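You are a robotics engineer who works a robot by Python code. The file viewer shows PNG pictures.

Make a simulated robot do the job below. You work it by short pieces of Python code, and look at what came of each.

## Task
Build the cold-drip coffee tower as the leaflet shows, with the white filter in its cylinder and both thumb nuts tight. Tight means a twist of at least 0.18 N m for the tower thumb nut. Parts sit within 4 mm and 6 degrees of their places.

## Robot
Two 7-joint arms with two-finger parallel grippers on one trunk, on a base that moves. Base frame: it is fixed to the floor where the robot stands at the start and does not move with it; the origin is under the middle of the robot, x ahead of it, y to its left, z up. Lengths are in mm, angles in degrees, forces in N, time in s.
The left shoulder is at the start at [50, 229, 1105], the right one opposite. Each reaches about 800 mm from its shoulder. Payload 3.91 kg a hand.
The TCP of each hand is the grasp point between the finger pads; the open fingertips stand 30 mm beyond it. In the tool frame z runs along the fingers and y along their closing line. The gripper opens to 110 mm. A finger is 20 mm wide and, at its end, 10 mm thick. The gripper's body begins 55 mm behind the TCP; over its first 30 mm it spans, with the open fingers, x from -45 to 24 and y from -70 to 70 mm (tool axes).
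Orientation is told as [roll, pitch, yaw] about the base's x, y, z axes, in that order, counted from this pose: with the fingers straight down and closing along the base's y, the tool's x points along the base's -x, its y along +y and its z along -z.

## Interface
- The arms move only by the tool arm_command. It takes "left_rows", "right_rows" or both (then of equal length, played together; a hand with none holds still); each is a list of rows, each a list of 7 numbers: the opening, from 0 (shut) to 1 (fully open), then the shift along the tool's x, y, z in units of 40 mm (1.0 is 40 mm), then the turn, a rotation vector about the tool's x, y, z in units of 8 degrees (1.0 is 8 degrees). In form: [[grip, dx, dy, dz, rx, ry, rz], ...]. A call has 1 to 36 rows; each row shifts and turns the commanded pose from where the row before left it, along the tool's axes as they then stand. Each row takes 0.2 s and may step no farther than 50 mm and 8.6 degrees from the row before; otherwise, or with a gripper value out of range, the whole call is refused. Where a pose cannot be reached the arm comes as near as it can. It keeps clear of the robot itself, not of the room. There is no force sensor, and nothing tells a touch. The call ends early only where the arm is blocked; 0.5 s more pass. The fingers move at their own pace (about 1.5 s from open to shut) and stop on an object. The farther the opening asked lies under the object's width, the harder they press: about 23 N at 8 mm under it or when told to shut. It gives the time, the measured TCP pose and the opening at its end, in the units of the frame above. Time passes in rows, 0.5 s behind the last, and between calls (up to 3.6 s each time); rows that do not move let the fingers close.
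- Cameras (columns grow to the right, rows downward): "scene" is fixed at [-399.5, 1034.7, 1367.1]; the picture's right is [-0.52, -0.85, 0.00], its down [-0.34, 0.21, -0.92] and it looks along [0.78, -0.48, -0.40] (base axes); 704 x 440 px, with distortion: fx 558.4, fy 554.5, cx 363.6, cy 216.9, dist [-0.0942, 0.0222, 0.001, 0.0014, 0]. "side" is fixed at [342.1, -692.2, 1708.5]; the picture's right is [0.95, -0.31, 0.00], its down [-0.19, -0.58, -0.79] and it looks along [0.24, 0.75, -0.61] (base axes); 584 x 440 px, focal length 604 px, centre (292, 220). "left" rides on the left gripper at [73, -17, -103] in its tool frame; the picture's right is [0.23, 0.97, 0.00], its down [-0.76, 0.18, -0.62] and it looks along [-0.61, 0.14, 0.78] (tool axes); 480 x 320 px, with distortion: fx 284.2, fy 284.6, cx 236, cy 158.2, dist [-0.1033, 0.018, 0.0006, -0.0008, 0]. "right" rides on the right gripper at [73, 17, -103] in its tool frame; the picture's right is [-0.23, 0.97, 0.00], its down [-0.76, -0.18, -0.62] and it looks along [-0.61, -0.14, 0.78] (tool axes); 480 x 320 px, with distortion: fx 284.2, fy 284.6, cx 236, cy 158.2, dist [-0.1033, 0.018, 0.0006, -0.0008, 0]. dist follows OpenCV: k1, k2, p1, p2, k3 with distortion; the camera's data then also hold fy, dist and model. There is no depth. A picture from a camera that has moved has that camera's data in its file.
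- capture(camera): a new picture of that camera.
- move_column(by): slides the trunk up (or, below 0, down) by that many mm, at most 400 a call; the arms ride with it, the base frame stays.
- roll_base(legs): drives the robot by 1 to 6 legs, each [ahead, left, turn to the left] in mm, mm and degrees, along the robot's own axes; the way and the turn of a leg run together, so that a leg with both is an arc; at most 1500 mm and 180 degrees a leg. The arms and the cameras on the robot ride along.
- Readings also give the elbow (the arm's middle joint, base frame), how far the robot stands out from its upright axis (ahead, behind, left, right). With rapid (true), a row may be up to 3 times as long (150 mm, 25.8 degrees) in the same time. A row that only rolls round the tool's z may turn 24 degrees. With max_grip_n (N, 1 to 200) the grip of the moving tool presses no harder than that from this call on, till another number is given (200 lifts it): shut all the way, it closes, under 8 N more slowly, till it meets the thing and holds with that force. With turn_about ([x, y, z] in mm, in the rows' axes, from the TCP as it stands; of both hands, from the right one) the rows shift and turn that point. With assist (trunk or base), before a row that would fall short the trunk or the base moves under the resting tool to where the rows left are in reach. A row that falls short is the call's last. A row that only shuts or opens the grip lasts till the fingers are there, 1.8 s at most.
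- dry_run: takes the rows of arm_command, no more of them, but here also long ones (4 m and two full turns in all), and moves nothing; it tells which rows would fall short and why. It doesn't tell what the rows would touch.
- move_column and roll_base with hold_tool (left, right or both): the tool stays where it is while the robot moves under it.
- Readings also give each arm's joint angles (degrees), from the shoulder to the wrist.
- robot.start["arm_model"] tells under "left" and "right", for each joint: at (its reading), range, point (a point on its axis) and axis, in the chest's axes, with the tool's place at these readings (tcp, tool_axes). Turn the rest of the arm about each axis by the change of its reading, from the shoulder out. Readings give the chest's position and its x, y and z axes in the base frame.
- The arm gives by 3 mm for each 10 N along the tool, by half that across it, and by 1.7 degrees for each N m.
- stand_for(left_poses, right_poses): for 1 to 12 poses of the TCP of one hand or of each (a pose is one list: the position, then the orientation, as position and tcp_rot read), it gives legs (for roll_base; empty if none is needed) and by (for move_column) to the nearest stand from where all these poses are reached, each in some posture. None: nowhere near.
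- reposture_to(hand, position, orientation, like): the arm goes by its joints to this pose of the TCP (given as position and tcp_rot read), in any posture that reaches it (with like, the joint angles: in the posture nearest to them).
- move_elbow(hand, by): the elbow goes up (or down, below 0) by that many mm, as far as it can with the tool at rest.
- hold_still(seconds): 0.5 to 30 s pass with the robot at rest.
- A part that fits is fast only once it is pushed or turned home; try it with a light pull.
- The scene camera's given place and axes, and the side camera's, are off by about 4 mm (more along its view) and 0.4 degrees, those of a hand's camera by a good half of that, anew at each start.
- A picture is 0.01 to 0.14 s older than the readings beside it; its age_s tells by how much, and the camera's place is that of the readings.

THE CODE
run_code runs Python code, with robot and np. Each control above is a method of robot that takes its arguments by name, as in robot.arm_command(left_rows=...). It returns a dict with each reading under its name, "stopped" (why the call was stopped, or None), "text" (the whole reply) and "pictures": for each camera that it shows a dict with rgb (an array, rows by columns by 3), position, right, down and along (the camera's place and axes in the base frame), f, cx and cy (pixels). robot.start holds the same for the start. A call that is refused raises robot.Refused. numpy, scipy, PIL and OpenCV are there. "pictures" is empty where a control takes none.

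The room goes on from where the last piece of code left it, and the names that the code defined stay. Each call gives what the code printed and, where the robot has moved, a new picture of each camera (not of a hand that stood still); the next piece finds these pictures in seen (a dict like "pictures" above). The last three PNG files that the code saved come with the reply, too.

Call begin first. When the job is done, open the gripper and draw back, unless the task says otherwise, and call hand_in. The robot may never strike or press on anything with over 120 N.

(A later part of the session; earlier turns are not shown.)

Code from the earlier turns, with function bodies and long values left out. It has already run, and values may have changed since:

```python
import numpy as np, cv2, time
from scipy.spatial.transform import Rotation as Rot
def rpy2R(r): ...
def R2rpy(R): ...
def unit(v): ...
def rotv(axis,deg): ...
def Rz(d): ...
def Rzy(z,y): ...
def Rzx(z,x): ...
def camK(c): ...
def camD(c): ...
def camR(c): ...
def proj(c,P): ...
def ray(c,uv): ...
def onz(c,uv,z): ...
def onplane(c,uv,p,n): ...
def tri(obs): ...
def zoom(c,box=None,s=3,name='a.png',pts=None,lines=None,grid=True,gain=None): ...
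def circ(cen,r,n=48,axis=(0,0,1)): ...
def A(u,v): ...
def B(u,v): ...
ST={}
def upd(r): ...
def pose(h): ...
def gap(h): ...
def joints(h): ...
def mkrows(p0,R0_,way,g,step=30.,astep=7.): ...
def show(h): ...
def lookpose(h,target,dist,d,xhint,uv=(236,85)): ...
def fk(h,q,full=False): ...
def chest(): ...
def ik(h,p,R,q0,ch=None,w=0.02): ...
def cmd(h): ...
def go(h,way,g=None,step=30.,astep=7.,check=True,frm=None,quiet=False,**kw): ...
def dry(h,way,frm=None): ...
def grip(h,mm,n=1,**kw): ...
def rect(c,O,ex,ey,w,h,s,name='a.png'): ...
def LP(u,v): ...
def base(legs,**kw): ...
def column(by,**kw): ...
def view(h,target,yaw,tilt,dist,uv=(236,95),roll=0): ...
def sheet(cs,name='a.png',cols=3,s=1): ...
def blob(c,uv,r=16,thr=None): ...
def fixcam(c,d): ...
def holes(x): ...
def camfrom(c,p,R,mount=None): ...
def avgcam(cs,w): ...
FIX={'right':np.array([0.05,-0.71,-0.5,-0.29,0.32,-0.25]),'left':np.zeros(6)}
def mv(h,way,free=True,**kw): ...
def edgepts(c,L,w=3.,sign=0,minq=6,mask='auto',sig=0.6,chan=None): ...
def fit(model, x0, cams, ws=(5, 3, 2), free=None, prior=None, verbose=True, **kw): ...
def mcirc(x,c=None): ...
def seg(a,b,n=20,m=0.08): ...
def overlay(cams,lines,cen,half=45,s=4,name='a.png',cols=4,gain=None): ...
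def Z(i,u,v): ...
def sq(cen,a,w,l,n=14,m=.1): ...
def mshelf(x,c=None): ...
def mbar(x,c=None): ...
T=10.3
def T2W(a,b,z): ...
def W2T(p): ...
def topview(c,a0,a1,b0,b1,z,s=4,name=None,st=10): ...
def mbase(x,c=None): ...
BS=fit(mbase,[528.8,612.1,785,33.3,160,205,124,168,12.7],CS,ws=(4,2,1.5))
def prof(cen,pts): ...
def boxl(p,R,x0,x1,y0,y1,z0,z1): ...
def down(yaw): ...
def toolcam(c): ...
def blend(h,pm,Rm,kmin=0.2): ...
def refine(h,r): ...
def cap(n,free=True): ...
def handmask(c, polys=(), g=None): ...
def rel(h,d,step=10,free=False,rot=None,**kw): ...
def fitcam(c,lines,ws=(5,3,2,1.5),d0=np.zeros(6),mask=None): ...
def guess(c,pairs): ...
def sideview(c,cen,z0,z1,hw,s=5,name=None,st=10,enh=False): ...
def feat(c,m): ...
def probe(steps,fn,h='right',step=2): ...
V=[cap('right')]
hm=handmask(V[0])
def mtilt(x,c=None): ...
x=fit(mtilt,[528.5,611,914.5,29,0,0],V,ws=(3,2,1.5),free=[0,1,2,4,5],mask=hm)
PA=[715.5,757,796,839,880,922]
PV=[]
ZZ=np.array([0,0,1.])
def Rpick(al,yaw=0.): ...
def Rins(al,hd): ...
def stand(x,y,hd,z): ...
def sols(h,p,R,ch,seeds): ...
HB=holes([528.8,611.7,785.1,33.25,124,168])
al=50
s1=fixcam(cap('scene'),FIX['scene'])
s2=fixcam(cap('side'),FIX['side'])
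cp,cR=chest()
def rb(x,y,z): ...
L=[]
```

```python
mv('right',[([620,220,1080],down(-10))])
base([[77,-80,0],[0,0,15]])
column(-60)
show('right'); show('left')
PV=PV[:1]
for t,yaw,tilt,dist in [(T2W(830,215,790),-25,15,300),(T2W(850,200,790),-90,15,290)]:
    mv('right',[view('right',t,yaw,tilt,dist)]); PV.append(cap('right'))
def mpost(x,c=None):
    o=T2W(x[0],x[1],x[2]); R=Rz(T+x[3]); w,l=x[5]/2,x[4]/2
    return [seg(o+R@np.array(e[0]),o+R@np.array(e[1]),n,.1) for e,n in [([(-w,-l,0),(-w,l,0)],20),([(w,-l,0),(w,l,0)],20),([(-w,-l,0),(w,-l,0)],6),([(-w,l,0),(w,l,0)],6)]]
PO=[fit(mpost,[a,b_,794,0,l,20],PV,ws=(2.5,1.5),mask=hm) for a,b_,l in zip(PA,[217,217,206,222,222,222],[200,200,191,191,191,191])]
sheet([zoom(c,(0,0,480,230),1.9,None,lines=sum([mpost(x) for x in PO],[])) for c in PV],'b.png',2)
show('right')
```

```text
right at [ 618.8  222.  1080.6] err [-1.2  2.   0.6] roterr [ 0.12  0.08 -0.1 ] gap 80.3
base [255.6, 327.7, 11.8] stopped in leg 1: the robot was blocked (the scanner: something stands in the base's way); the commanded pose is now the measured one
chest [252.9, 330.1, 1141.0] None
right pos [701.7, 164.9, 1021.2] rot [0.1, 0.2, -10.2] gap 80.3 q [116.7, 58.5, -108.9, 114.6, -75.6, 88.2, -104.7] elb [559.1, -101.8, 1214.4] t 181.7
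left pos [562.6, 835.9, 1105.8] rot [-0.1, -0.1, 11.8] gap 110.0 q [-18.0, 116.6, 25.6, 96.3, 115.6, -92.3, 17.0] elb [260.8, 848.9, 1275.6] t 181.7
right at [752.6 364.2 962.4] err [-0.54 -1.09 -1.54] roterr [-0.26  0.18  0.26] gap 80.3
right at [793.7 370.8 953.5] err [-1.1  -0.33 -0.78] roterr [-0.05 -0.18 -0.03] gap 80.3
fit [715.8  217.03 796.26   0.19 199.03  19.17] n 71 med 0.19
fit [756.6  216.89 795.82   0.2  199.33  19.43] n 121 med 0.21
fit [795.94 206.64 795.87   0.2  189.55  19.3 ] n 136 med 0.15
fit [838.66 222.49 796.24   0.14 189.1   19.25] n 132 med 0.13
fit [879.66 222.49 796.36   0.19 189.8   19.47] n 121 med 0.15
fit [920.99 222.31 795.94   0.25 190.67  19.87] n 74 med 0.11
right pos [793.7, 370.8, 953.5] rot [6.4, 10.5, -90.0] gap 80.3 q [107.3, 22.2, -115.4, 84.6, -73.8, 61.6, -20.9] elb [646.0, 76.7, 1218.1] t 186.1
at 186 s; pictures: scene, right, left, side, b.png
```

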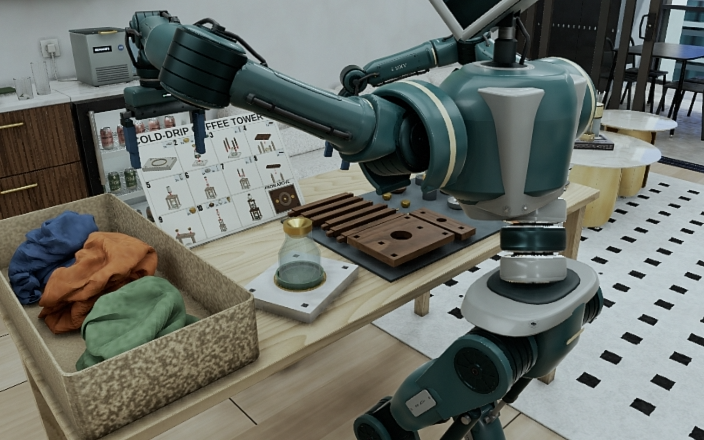

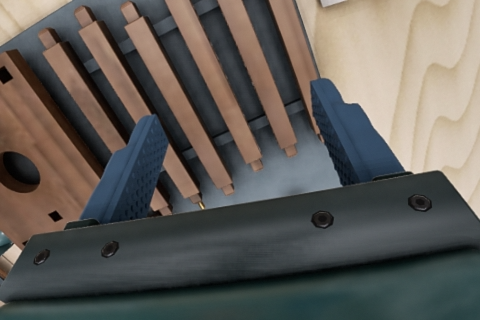

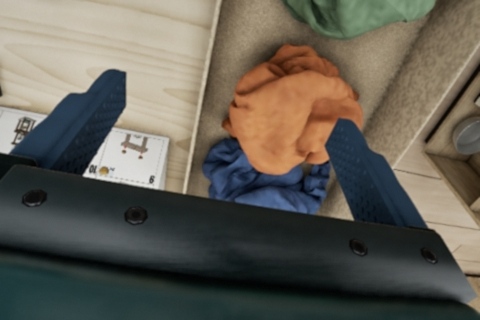

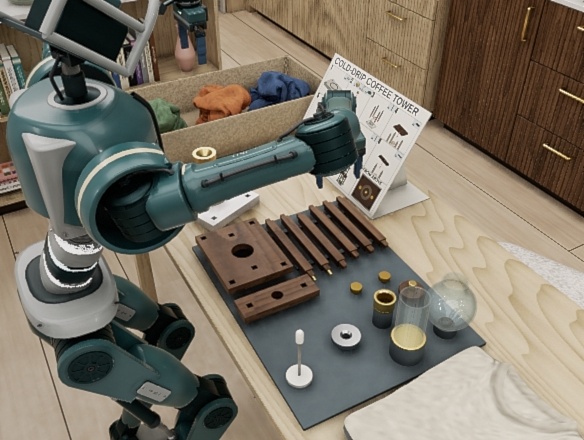

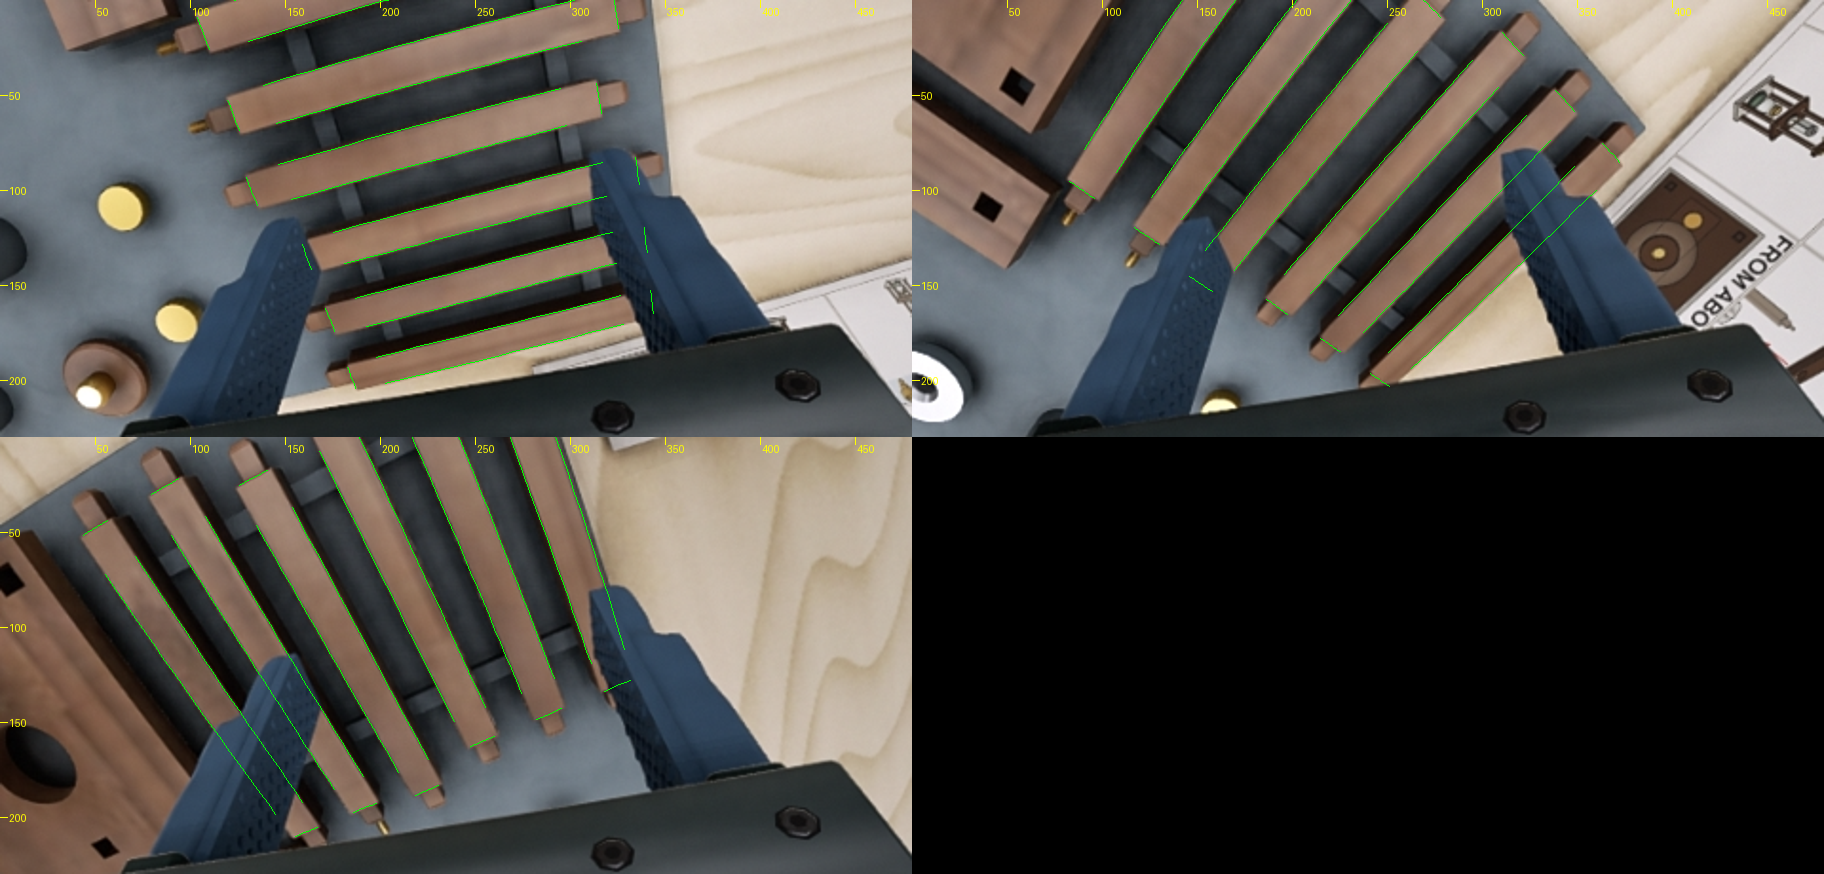

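```python
mv('right',[([660,200,1060],down(-90))])
base([[-18,0,0],[0,0,15]])
show('right')
AL=50; ZG=21.
def pickpose(i,L=40,al=AL,zg=ZG):
    # L: distance of grip point from the right (upper) shoulder of the post
    x=PO[i]; ln=200 if i<2 else 190
    R=Rpick(al,x[3]); g=T2W(x[0],x[1],786.0)+Rz(T+x[3])@[0,-ln/2+L,0]
    return g-R[:,2]*zg,R
ch=chest()
for i,L in [(3,17),(5,17),(2,30)]:
    p,R=pickpose(i,L); print(p,sols('right',p,R,ch,[[60,50,-70,80,-70,60,110]]))
for i in (2,3,0,1):
    R=Rins(AL,123.25); p=HB[i]+[0,0,173]-R[:,2]*ZG
    print(' ins',i,sols('right',p,R,ch,[[80,20,-80,70,-90,40,-20]]))
p,R=pickpose(3,17)
way=[([700,200,1050],down(-170)),([760,230,1000],rpy2R([0,-20,130])),(p+[0,0,120],R)]
print(dry('right',way))
```

```text
right at [ 659.3  200.  1062.4] err [-0.7  0.   2.4] roterr [ 0.2 -0.2 -0. ] gap 80.3
base [232.2, 328.5, 26.8] None
right pos [663.4, 306.8, 1060.5] rot [0.0, 0.1, -75.2] gap 80.3 q [131.3, 52.0, -116.7, 119.6, -65.3, 84.7, -17.6] elb [630.8, 7.9, 1269.2] t 190.2
[801.95 278.88 802.09] [(np.float64(0.0), [51, 63, -70, 83, -66, 53, 107], [616, -36, 1044])]
[883.16 293.45 802.09] [(np.float64(0.0), [57, 48, -68, 56, -65, 65, 97], [650, 36, 1027])]
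[760.48 268.44 802.09] [(np.float64(0.0), [48, 69, -73, 94, -66, 48, 110], [599, -62, 1059])]
 ins 2 [(np.float64(0.0), [78, 10, -87, 107, -101, 44, 0], [667, 252, 1076])]
 ins 3 [(np.float64(0.0), [77, 3, -81, 78, -81, 50, -32], [653, 282, 1072])]
 ins 0 [(np.float64(0.0), [73, 30, -75, 94, -72, 57, -44], [684, 143, 1064])]
 ins 1 [(np.float64(0.0), [75, 42, -83, 123, -83, 46, -23], [680, 80, 1080])]
every row is in reach
at 190 s; pictures: scene, right, left, side
```

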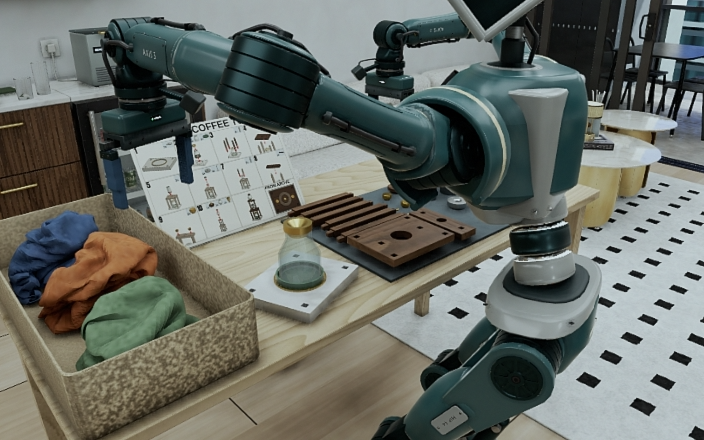

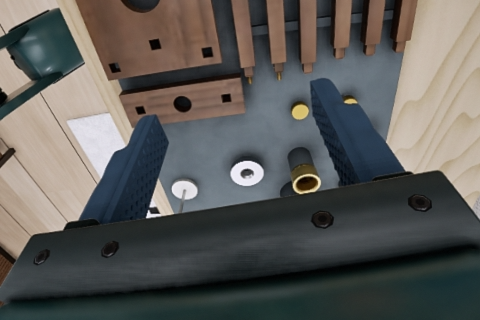

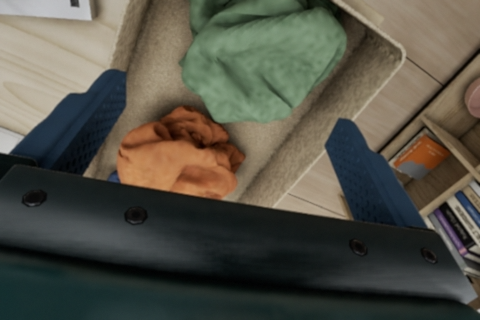

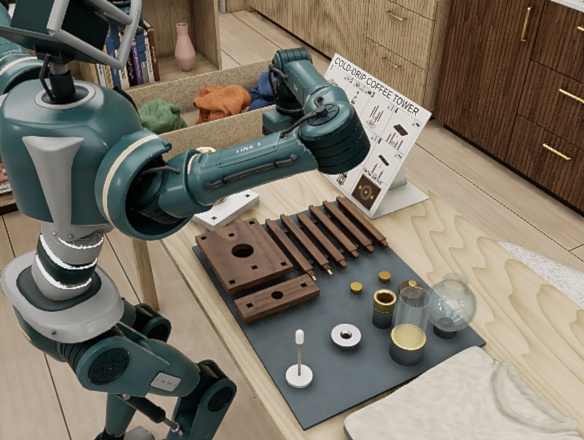

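```python
LG=55
p,R=pickpose(3,LG)
mv('right',[([700,200,1050],down(-170)),([760,230,1000],rpy2R([0,-20,130])),(p+[0,0,120],R)]); show('right')
grip('right',27,max_grip_n=200)
mv('right',[(p+[0,0,40],R,20)]); show('right')
c=cap('right'); hm=handmask(c)
def mposts(x,c=None,idx=range(6)):
    return sum([mpost(np.array(PO[i])*[1,1,0,1,0,0]+[x[0],x[1],796+x[2],0,200 if i<2 else 190,20]) for i in idx],[])
x=fit(mposts,[0,0,0],[c],ws=(3,2,1.5),mask=hm,free=[0,2])
zoom(c,(0,0,480,240),3,'a.png',lines=mposts(x))
```

```text
right at [794.6 316.2 923. ] err [-0.46 -0.05  0.91] roterr [-0.   -0.   -0.04] gap 80.3
right pos [794.6, 316.2, 923.0] rot [0.0, -40.0, 100.4] gap 80.3 q [103.1, 63.2, -120.8, 94.7, -47.0, 46.8, 114.3] elb [639.9, -27.9, 1169.3] t 196.4
right gap 26.9 pos [794.1, 315.7, 923.2] 
right at [795.4 315.6 843.3] err [ 0.34 -0.65  1.21] roterr [-0.   -0.    0.06] gap 26.9
right pos [795.4, 315.6, 843.3] rot [0.0, -40.0, 100.5] gap 26.9 q [90.3, 59.6, -119.2, 88.8, -43.9, 39.7, 104.8] elb [653.5, -8.6, 1131.9] t 198.7
fit [0.1  0.   0.24] n 185 med 0.4
at 199 s; pictures: scene, right, side, a.png
```

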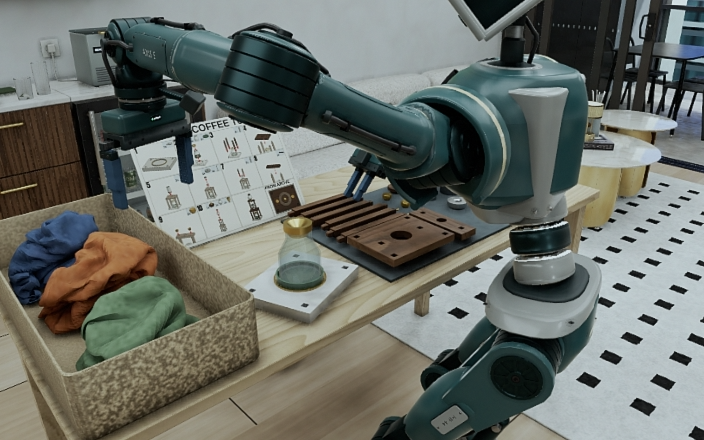

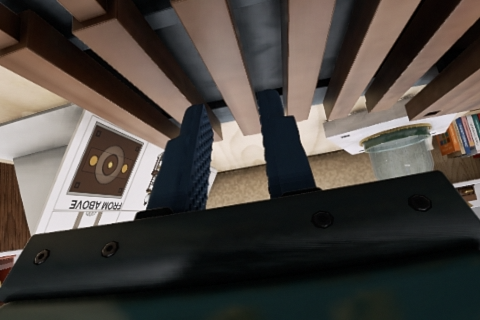

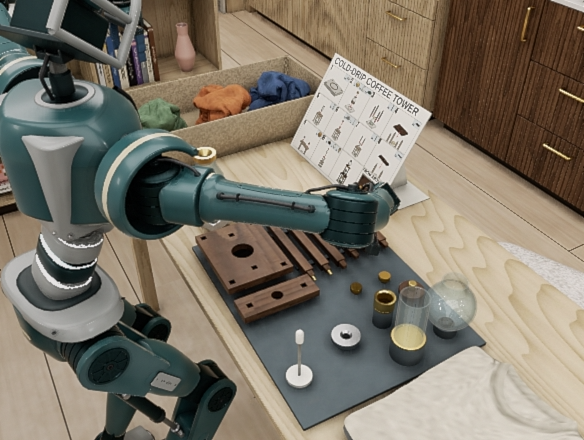

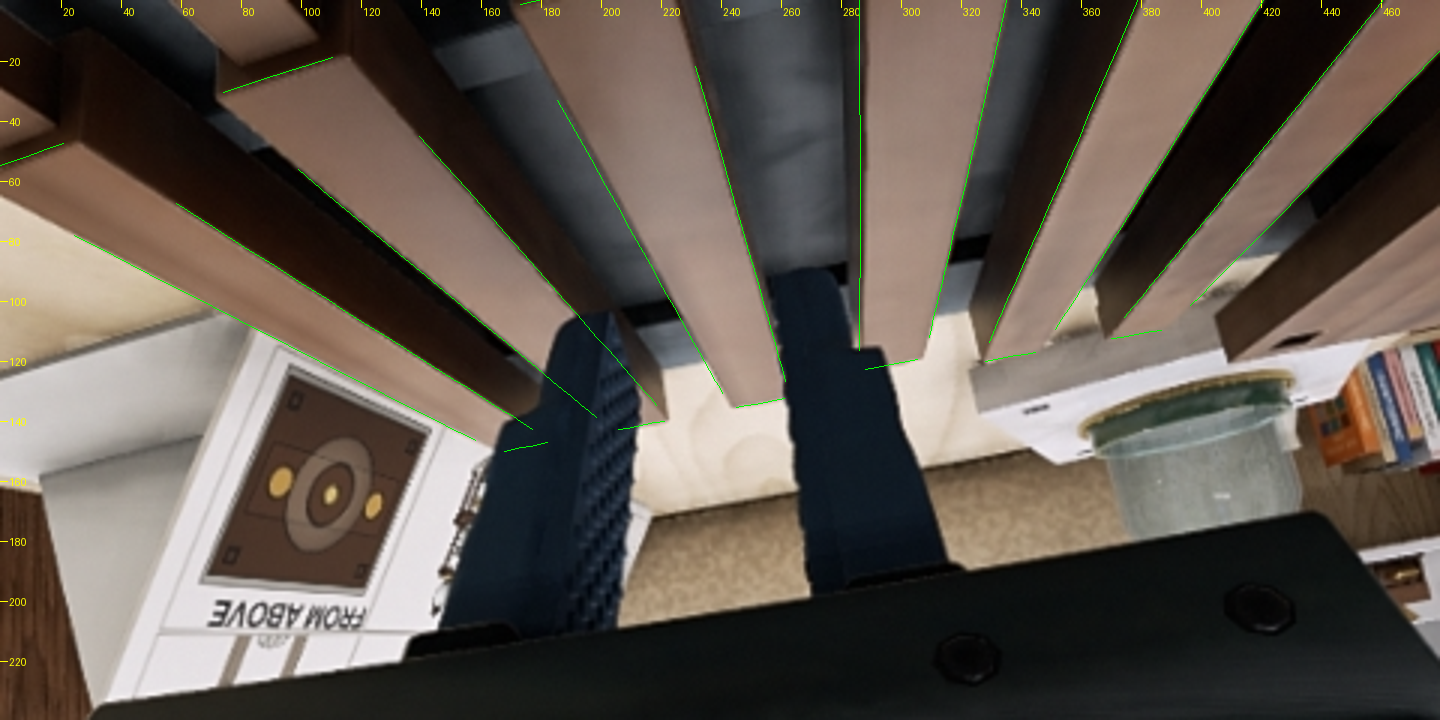

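```python
mv('right',[(p+[0,0,15],R,10),(p,R,5)])
c0=cap('right')
grip('right',8); grip('right',8,n=2)
cg=cap('right',False)
mv('right',[(p+[0,0,25],R,8),(p+[-10,0,130],R,25)])
c=cap('right'); ct=toolcam(c)
def postframe(x):
    # x: angle alpha, zg, L (to upper shoulder), y offset, skew ; returns grip point, axes (n,y,d)
    a=np.radians(x[0]); d=np.array([-np.sin(a),x[4]/57.3,np.cos(a)]); n=np.array([-np.cos(a),0,-np.sin(a)])
    return np.array([0,x[3],x[1]]),n,np.array([0,1.,0]),d
def mheld(x,c=None,ln=190):
    g,n,y,d=postframe(x); top=g-d*x[2]; bot=top+d*ln
    return [seg(top+n*10-y*10,bot+n*10-y*10,40,.02),seg(top+n*10+y*10,g+n*10+y*10,20,.1),seg(bot+n*10-y*10,bot+n*10+y*2,8,.15),seg(top+n*10-y*10,top+n*10+y*10,8,.1),seg(top-n*10+y*10,g-n*10+y*10,12,.1)]
x0=[AL,ZG,LG,-0.3,0]
sheet([zoom(toolcam(cc),(120,0,340,220),4,None,lines=mheld(x0)) for cc in (cg,c)],'a.png',2)
```

```text
right at [793.9 316.6 801.5] err [-1.16  0.35 -0.59] roterr [0.   0.   0.06] gap 26.9
right gap 19.7 pos [793.8, 316.4, 801.5] 
right gap 19.6 pos [793.8, 316.4, 801.5] 
right at [784.1 317.  932.5] err [-0.96  0.75  0.41] roterr [-0.1  -0.02  0.06] gap 19.6
at 204 s; pictures: scene, right, side, a.png
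```

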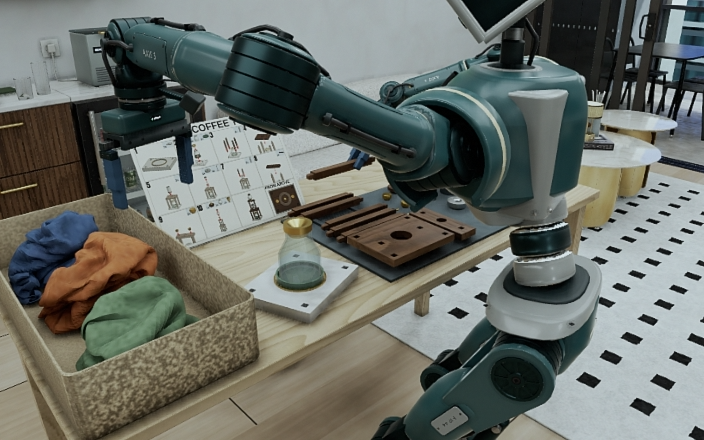

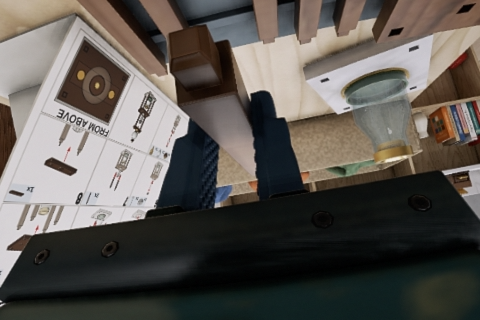

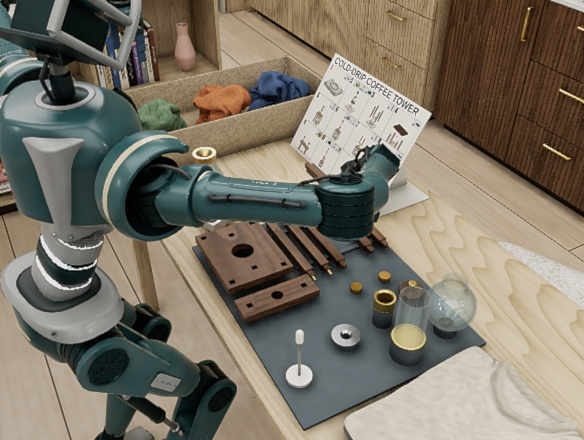

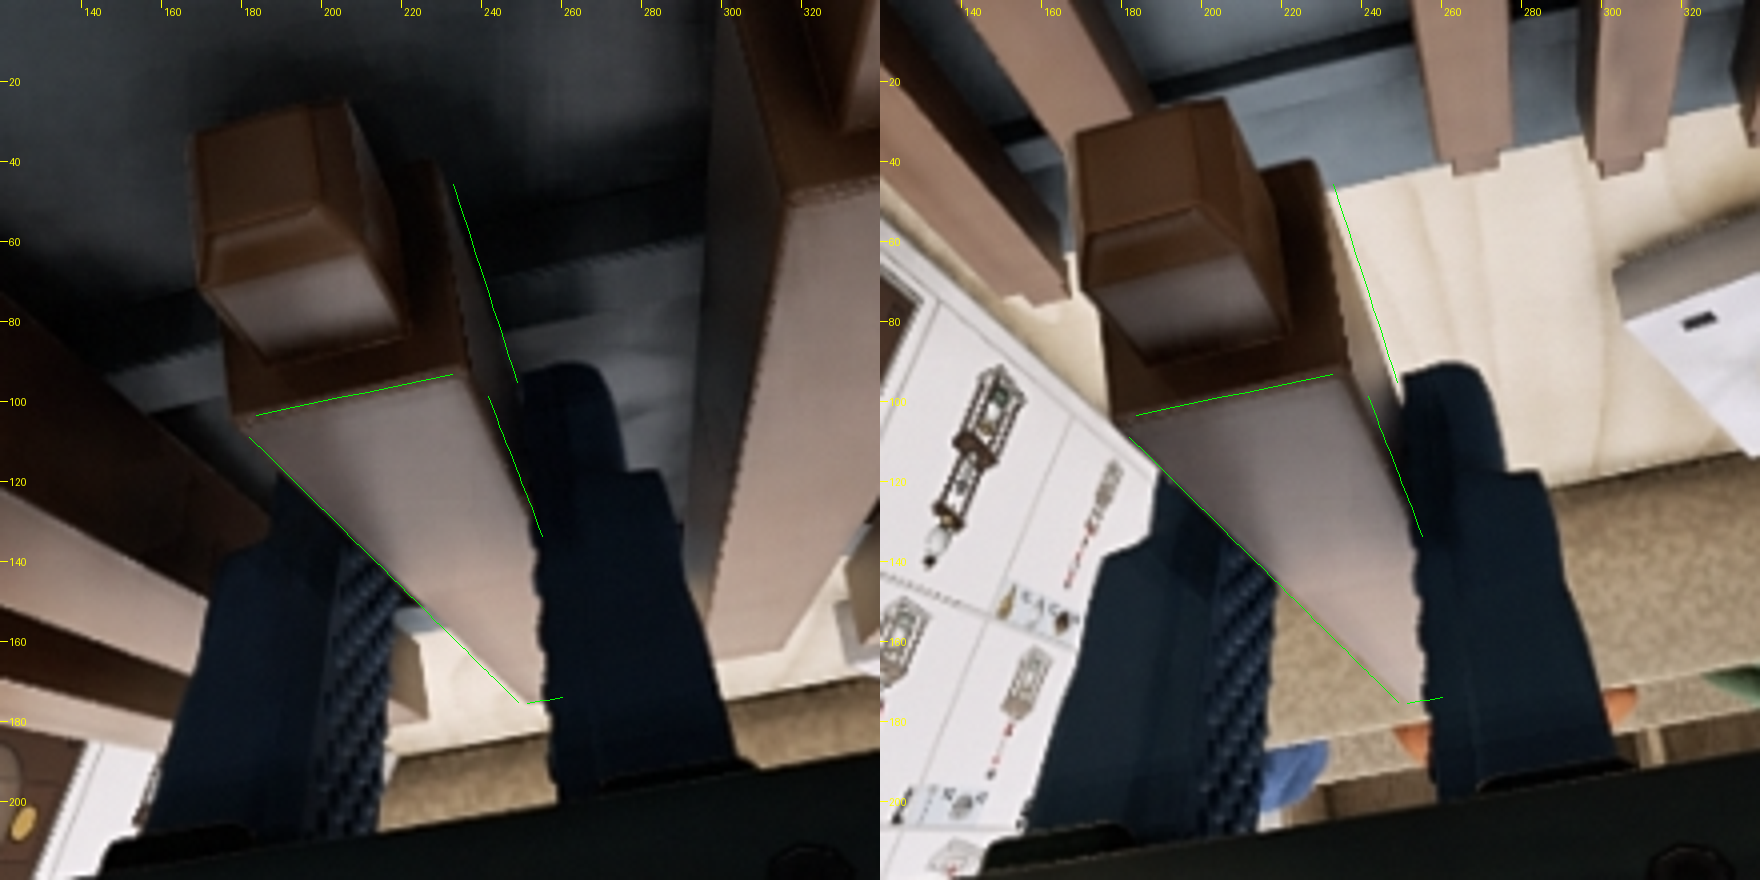

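```python
HD=123.25
def upright(z=1105):
    p,R=cmd('right'); R1=Rins(AL,HD)
    Rm=Rot.from_matrix(R).as_matrix()@rotv([0,0,1],-85)
    mv('right',[([720,300,1020],R),([680,300,1070],Rm),([640,350,z],R1)],astep=7)
def inspose(hole,tipz,x,ln=190,hd=HD):
    # pose that puts the lower tenon tip at hole xy and height tipz, post vertical
    g,n,y,d=postframe(x); R=Rins(x[0],hd); tip=g+d*(ln-x[2]+16)
    return np.array([hole[0],hole[1],tipz])-R@tip,R
upright(); show('right')
p,R=inspose(HB[2],945,x0)
mv('right',[(p,R)]); p,R=inspose(HB[2],805,x0)
mv('right',[(p,R,20)]); show('right')
c=cap('right'); ct=toolcam(c)
zoom(c,(0,0,480,240),3,'a.png',lines=mbase(BS)+[[c['est'][0]+c['est'][1]@q for q in L] for L in mheld(x0)])
```

```text
right at [ 639.1  349.8 1104.1] err [-0.9 -0.2 -0.9] roterr [-0.1  -0.22  0.3 ] gap 19.6
right pos [639.1, 349.8, 1104.1] rot [0.2, 49.8, -56.3] gap 19.6 q [109.5, 68.8, -96.6, 116.0, -39.2, 65.7, -55.7] elb [618.6, -50.9, 1183.7] t 211.3
right at [ 439.4  634.8 1111.1] err [-0.56  0.13  1.6 ] roterr [-0.3  -0.27  0.27] gap 19.6
right at [438.9 635.5 967.5] err [-1.06  0.83 -2.  ] roterr [-0.21 -0.22  0.27] gap 19.6
right pos [438.9, 635.5, 967.5] rot [0.1, 49.7, -56.4] gap 19.6 q [112.5, 0.5, -119.9, 106.3, -61.8, 7.2, -12.9] elb [637.5, 288.9, 1249.7] t 216.2
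at 216 s; pictures: scene, right, side, a.png
```

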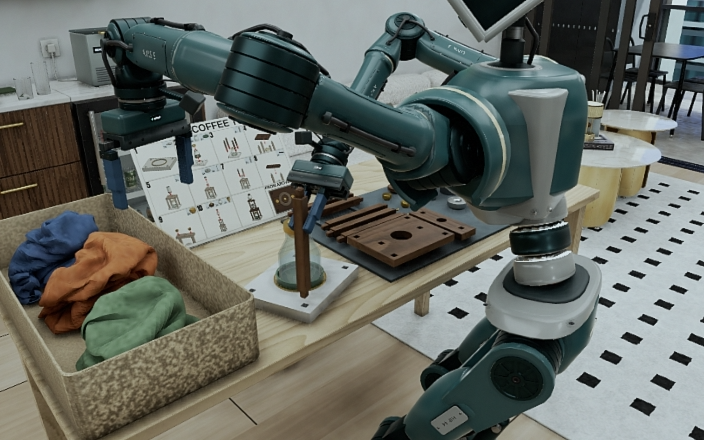

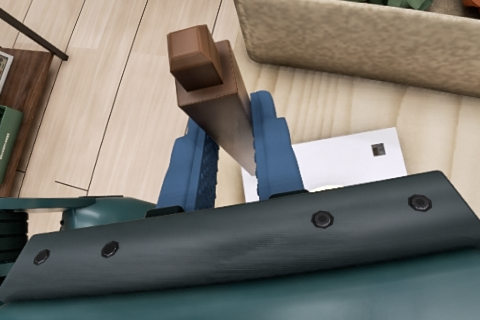

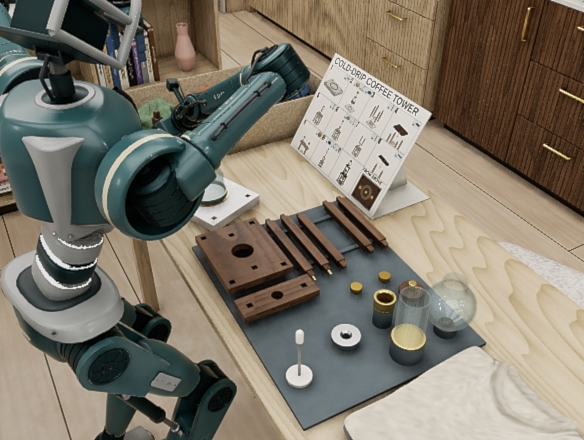

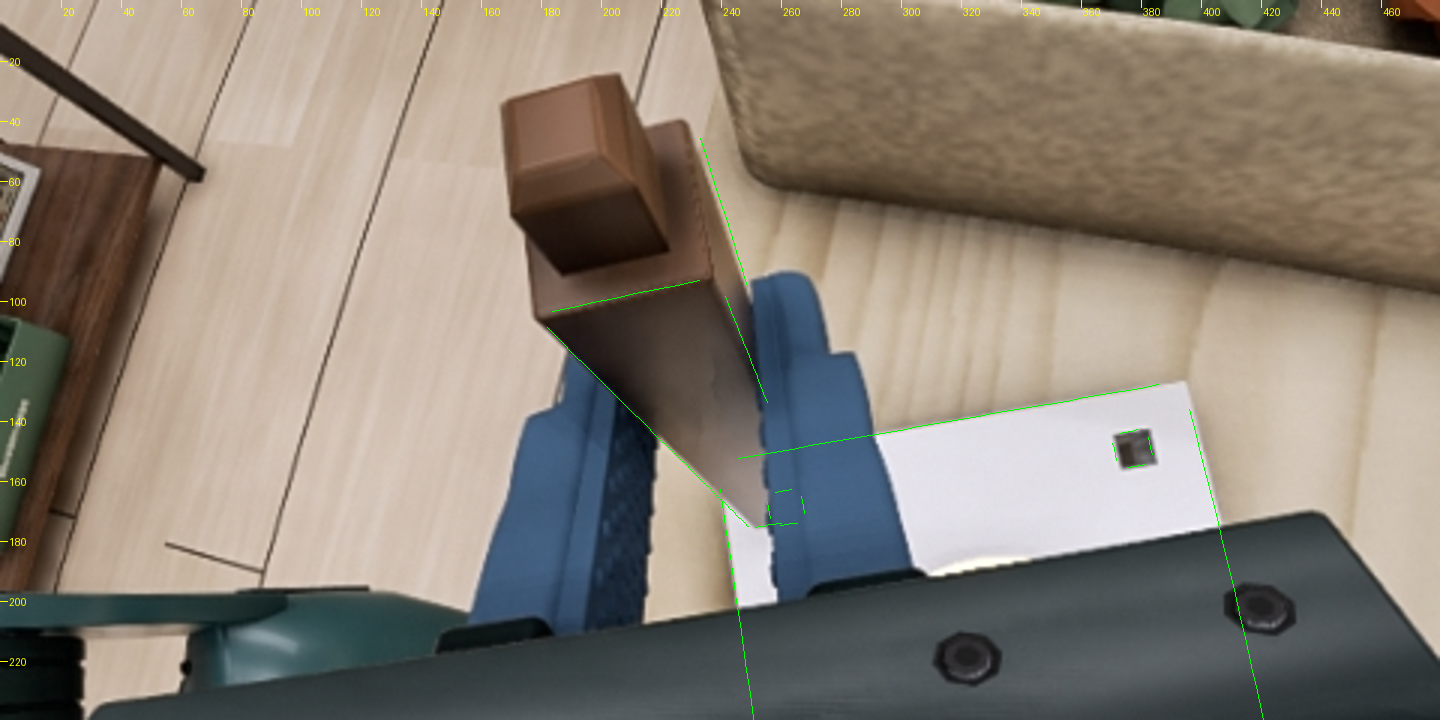

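```python
def mheld(x,c=None,ln=190):
    g,n,y,d=postframe(x); top=g-d*x[2]; bot=top+d*ln; w=9.9
    return [seg(top+n*w-y*w,bot+n*w-y*w,40,.02),seg(bot+n*w-y*w,bot+n*w-y*2,6,.15),seg(top+n*w-y*w,top+n*w+y*w,8,.1),seg(top-n*w+y*w,g-n*w+y*w,8,.1)]
def heldpoly(x,ln=190,ext=16):
    g,n,y,d=postframe(x); top=g-d*x[2]; bot=top+d*ln
    return [[e+n*a+y*b for e in(top,bot) for a in(-10,10) for b in(-10,10)],[e+n*a+y*b for e in(top,top-d*ext) for a in(-6,6) for b in(-6,6)]]
def inhand(c,x0,ln=190):
    return fit(lambda x,c:mheld(x,c,ln),x0,[toolcam(c)],ws=(2.5,1.5),mask=None,prior=[.7,1,1,.3,.3],minq=4)
def tipworld(c,x,ln=190):
    g,n,y,d=postframe(x); p,R=c['est']; return p+R@(g+d*(ln-x[2]+16)),R@d
xi=inhand(c,x0)
hm=handmask(c,heldpoly(xi))
b=fit(mbase,BS,[c],ws=(3,2,1.5),free=[0,1,2,3],mask=hm,prior=[3,3,1.5,.4,1,1,1,1,1])
tip,dv=tipworld(c,xi); Hh=holes([*b[:4],124,168])[2]; print('tip',tip,'dir',dv*57.3,'hole',Hh,'off',Hh-tip)
def postlines(tip,dv,yaw,ln=190):
    ex=Rz(yaw)@[1,0,0]; ey=Rz(yaw)@[0,1,0]; L=[]
    for w,s0,s1 in[(10,16,16+ln),(6,2,16)]:
        for s in(s0,s1): L.append([tip-dv*s+ex*a*w+ey*b*w for a,b in[(1,1),(1,-1),(-1,-1),(-1,1),(1,1)]])
        for a,b in[(1,1),(1,-1),(-1,-1),(-1,1)]: L.append([tip-dv*s+ex*a*w+ey*b*w for s in(s0,s1)])
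    return L
s1=fixcam(cap('scene'),FIX['scene'])
sheet([zoom(toolcam(c),(215,130,295,210),10,None,lines=mheld(xi)),zoom(s1,(265,240,345,320),10,None,lines=postlines(tip,dv,33.25)+mbase(BS))],'a.png',2)
```

```text
fit [50.12 21.1  53.78 -0.42  0.7 ] n 63 med 0.2
fit [529.29 612.01 786.54  33.23 169.77 209.92 124.05 167.99  12.54] n 41 med 0.11
tip [432.12 648.62 802.86] dir [  0.78   0.18 -57.3 ] hole [431.4  648.31 786.54] off [ -0.72  -0.31 -16.32]
at 216 s; pictures: a.png
```

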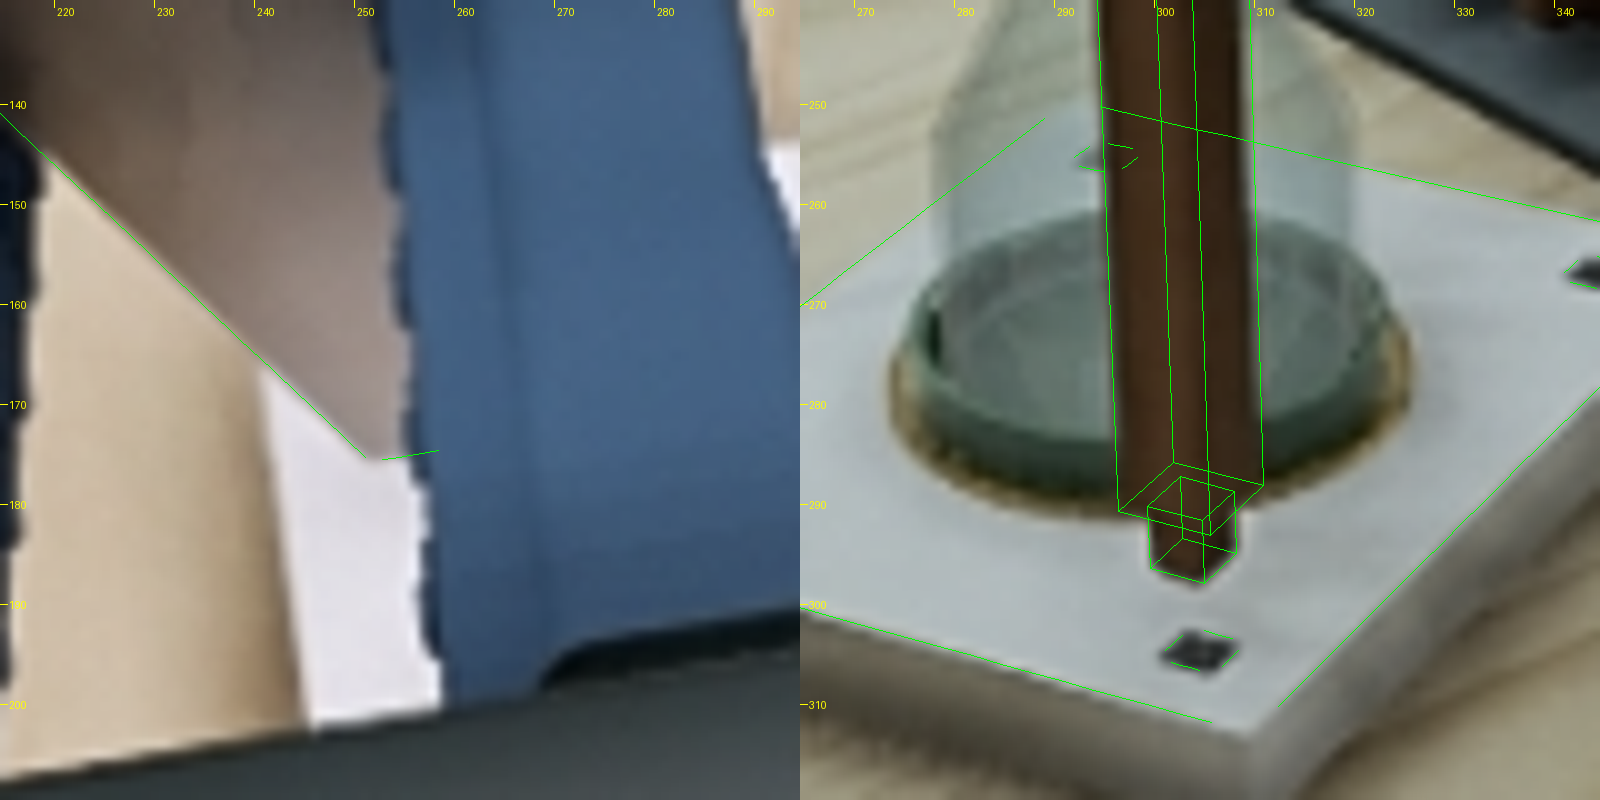

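```python
def measure_ins(i,xi,free=False):
    c=cap('right',free); x=inhand_q(c,xi); hm=handmask(c,heldpoly(x))
    b=fit(mbase,BS,[c],ws=(3,2,1.5),free=[0,1,2,3],mask=hm,prior=[3,3,1.5,.4,1,1,1,1,1],verbose=False)
    tip,dv=tipworld(c,x); Hh=holes([*b[:4],124,168])[i]
    print('cmd z %.1f'%cmd('right')[0][2],'hole-tip',Hh-tip,'inhand',x,'base',b[:4])
    return Hh-tip,x,c
def inhand_q(c,x0,ln=190):
    return fit(lambda x,c:mheld(x,c,ln),x0,[toolcam(c)],ws=(2.5,1.5),mask=None,prior=[.7,1,1,.3,.3],minq=4,verbose=False)
rel('right',[-0.7,-0.3,-12],4,quiet=True)
d,x,c=measure_ins(2,xi)
rel('right',[d[0],d[1],-2],2,quiet=True)
d,x,c=measure_ins(2,xi)
for dz in (-4,-3):
    rel('right',[0,0,dz],2,quiet=True); d,x,c=measure_ins(2,xi)
s1=fixcam(cap('scene'),FIX['scene']); zoom(s1,(265,260,345,320),10,'a.png')
```

```text
cmd z 957.0 hole-tip [-0.39  0.49 -5.07] inhand [50.14 21.15 53.7  -0.44  0.7 ] base [528.44 612.29 785.14  33.26]
cmd z 955.0 hole-tip [-0.17  0.49 -3.03] inhand [50.15 21.16 53.71 -0.44  0.69] base [529.17 612.48 785.4   33.26]
cmd z 951.0 hole-tip [-0.74  1.32  0.86] inhand [50.15 21.15 53.7  -0.44  0.69] base [529.11 613.3  785.25  33.24]
cmd z 948.0 hole-tip [-0.12 -0.18  4.12] inhand [50.16 21.16 53.73 -0.44  0.69] base [529.6  612.05 786.46  33.24]
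at 219 s; pictures: scene, right, side, a.png
```

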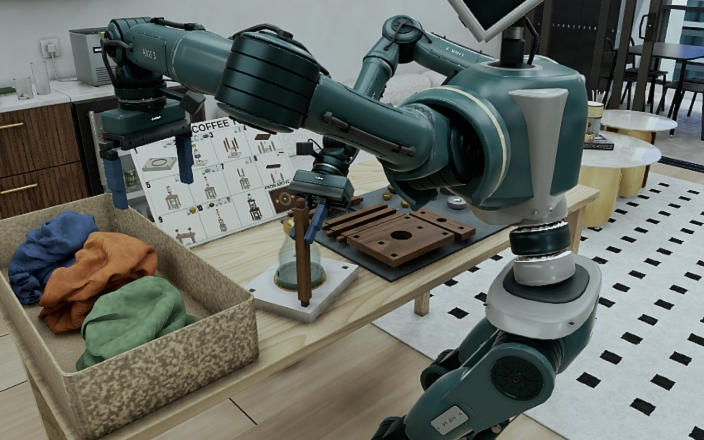

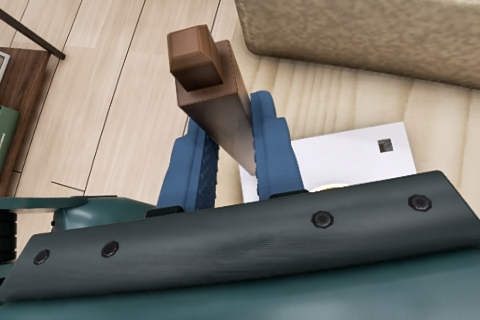

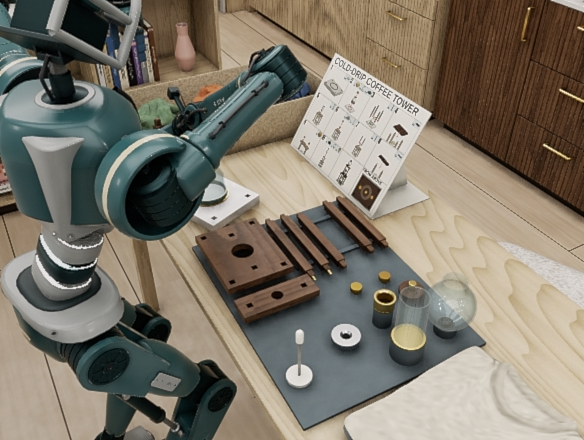

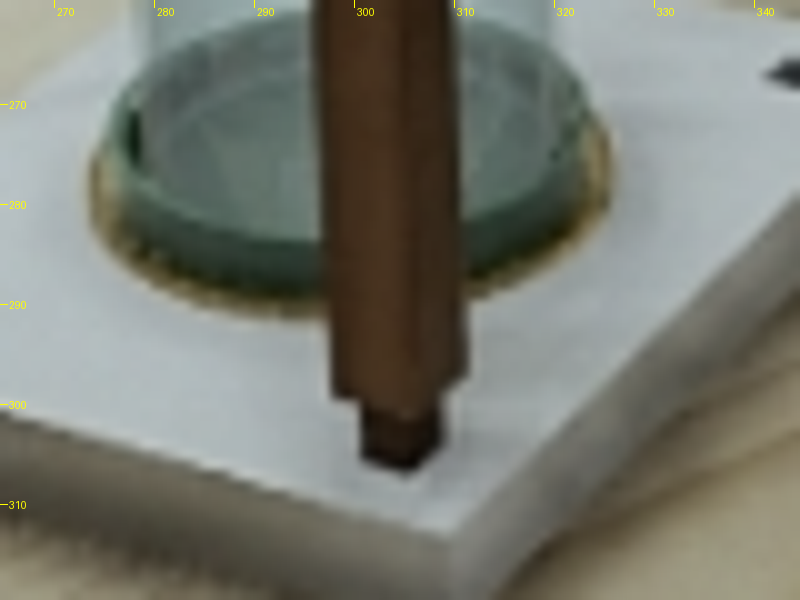

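```python
for dz in (-6,-4,-2,-2,-2):
    rel('right',[0,0,dz],2,quiet=True); d,x,c=measure_ins(2,xi)
s1=fixcam(cap('scene'),FIX['scene']); zoom(s1,(265,260,345,320),10,'a.png')
```

```text
cmd z 942.0 hole-tip [-0.35 -0.41 10.53] inhand [50.09 21.17 53.72 -0.43  0.7 ] base [528.77 613.02 786.27  33.25]
cmd z 938.0 hole-tip [-0.43 -0.25 13.96] inhand [50.06 21.17 53.69 -0.43  0.69] base [528.79 612.81 785.15  33.24]
cmd z 936.0 hole-tip [-0.41 -0.38 16.19] inhand [50.06 21.16 53.68 -0.43  0.7 ] base [530.14 612.67 786.18  33.24]
cmd z 934.0 hole-tip [-0.31 -0.38 17.94] inhand [50.04 21.17 53.69 -0.43  0.69] base [529.12 612.78 786.17  33.24]
cmd z 932.0 hole-tip [-0.3  -0.37 18.16] inhand [50.05 21.17 53.68 -0.43  0.7 ] base [528.96 613.   786.38  33.23]
at 223 s; pictures: scene, right, side, a.png
```

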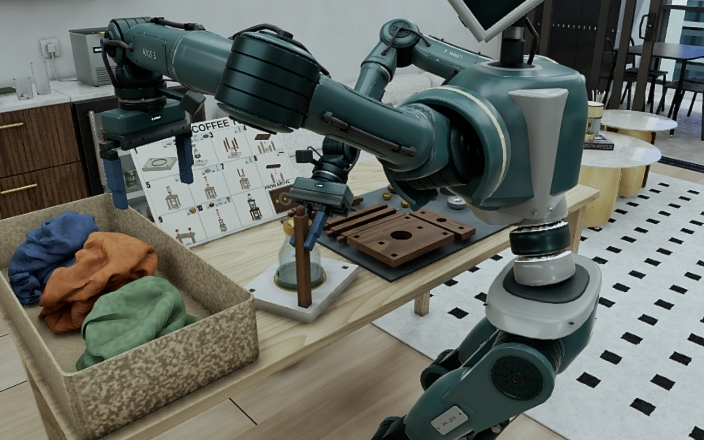

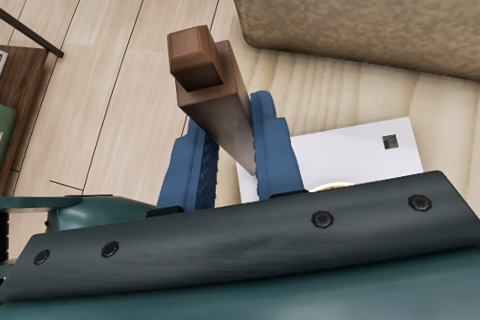

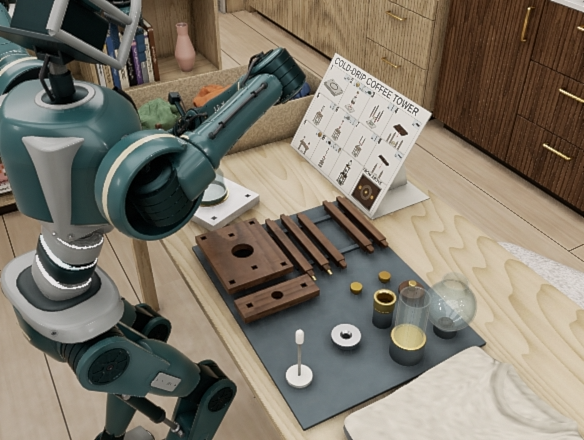

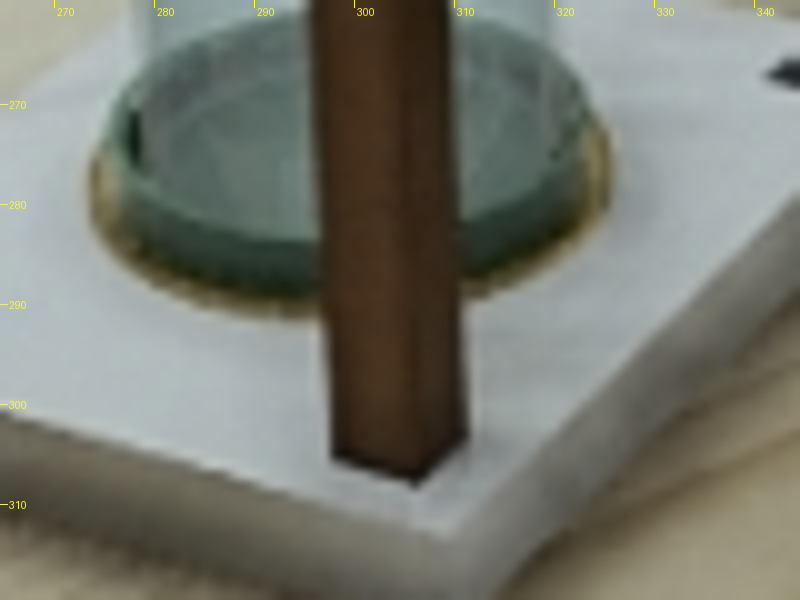

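```python
for dz in (-3,5,1.5):
    rel('right',[0,0,dz],2,quiet=True); d,x,c=measure_ins(2,xi)
```

```text
cmd z 929.0 hole-tip [-0.39 -0.44 18.33] inhand [50.22 21.16 53.74 -0.44  0.62] base [528.82 612.72 787.02  33.24]
cmd z 934.0 hole-tip [-0.3  -0.37 18.34] inhand [50.23 21.15 53.71 -0.44  0.57] base [529.56 613.24 786.74  33.24]
cmd z 935.5 hole-tip [-0.44 -0.15 17.93] inhand [50.22 21.13 53.74 -0.44  0.63] base [529.43 613.15 786.36  33.25]
at 224 s; pictures: scene, side
```

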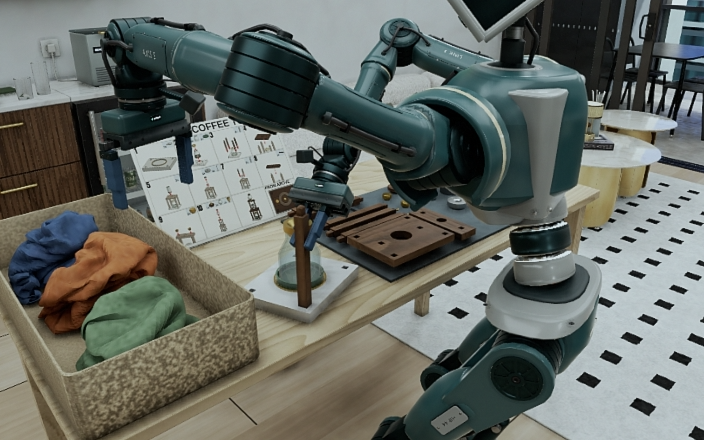

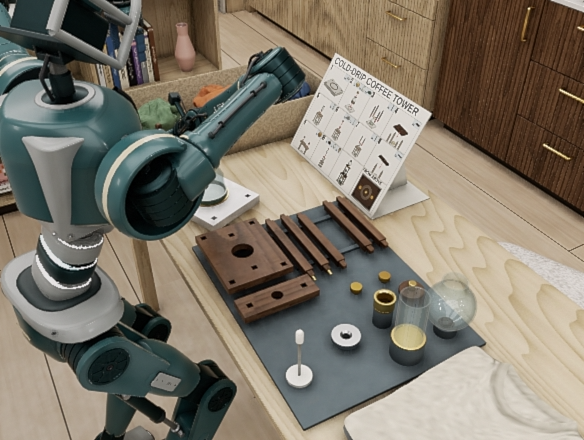

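```python
for dz in (1.2,-6.5,3.5):
    rel('right',[0,0,dz],2,quiet=True); d,x,c=measure_ins(2,xi)
grip('right',40)
c=cap('right',False)
p,R=cmd('right')
mv('right',[(p-R[:,2]*25,R,8),(p-R[:,2]*60+[0,0,40],R,15)])
s1=fixcam(cap('scene'),FIX['scene']); zoom(s1,(245,190,365,330),7,'a.png',lines=postlines(HB[2]-[0,0,16],-ZZ,33.25))
```

```text
cmd z 936.7 hole-tip [-0.39 -0.47 16.65] inhand [50.11 21.18 53.73 -0.43  0.69] base [529.5  611.99 786.1   33.21]
cmd z 930.2 hole-tip [-0.41 -0.17 18.14] inhand [50.16 21.17 53.74 -0.43  0.68] base [529.36 613.15 785.62  33.25]
cmd z 933.7 hole-tip [-0.4  -0.14 17.99] inhand [50.16 21.16 53.74 -0.43  0.68] base [529.38 613.19 785.48  33.25]
right gap 40.2 pos [436.6, 635.0, 933.9] 
right at [ 465.   596.1 1013.7] err [ 1.34 -0.51  1.32] roterr [ 0.16 -0.08  0.15] gap 40.2
at 229 s; pictures: scene, right, side, a.png
```

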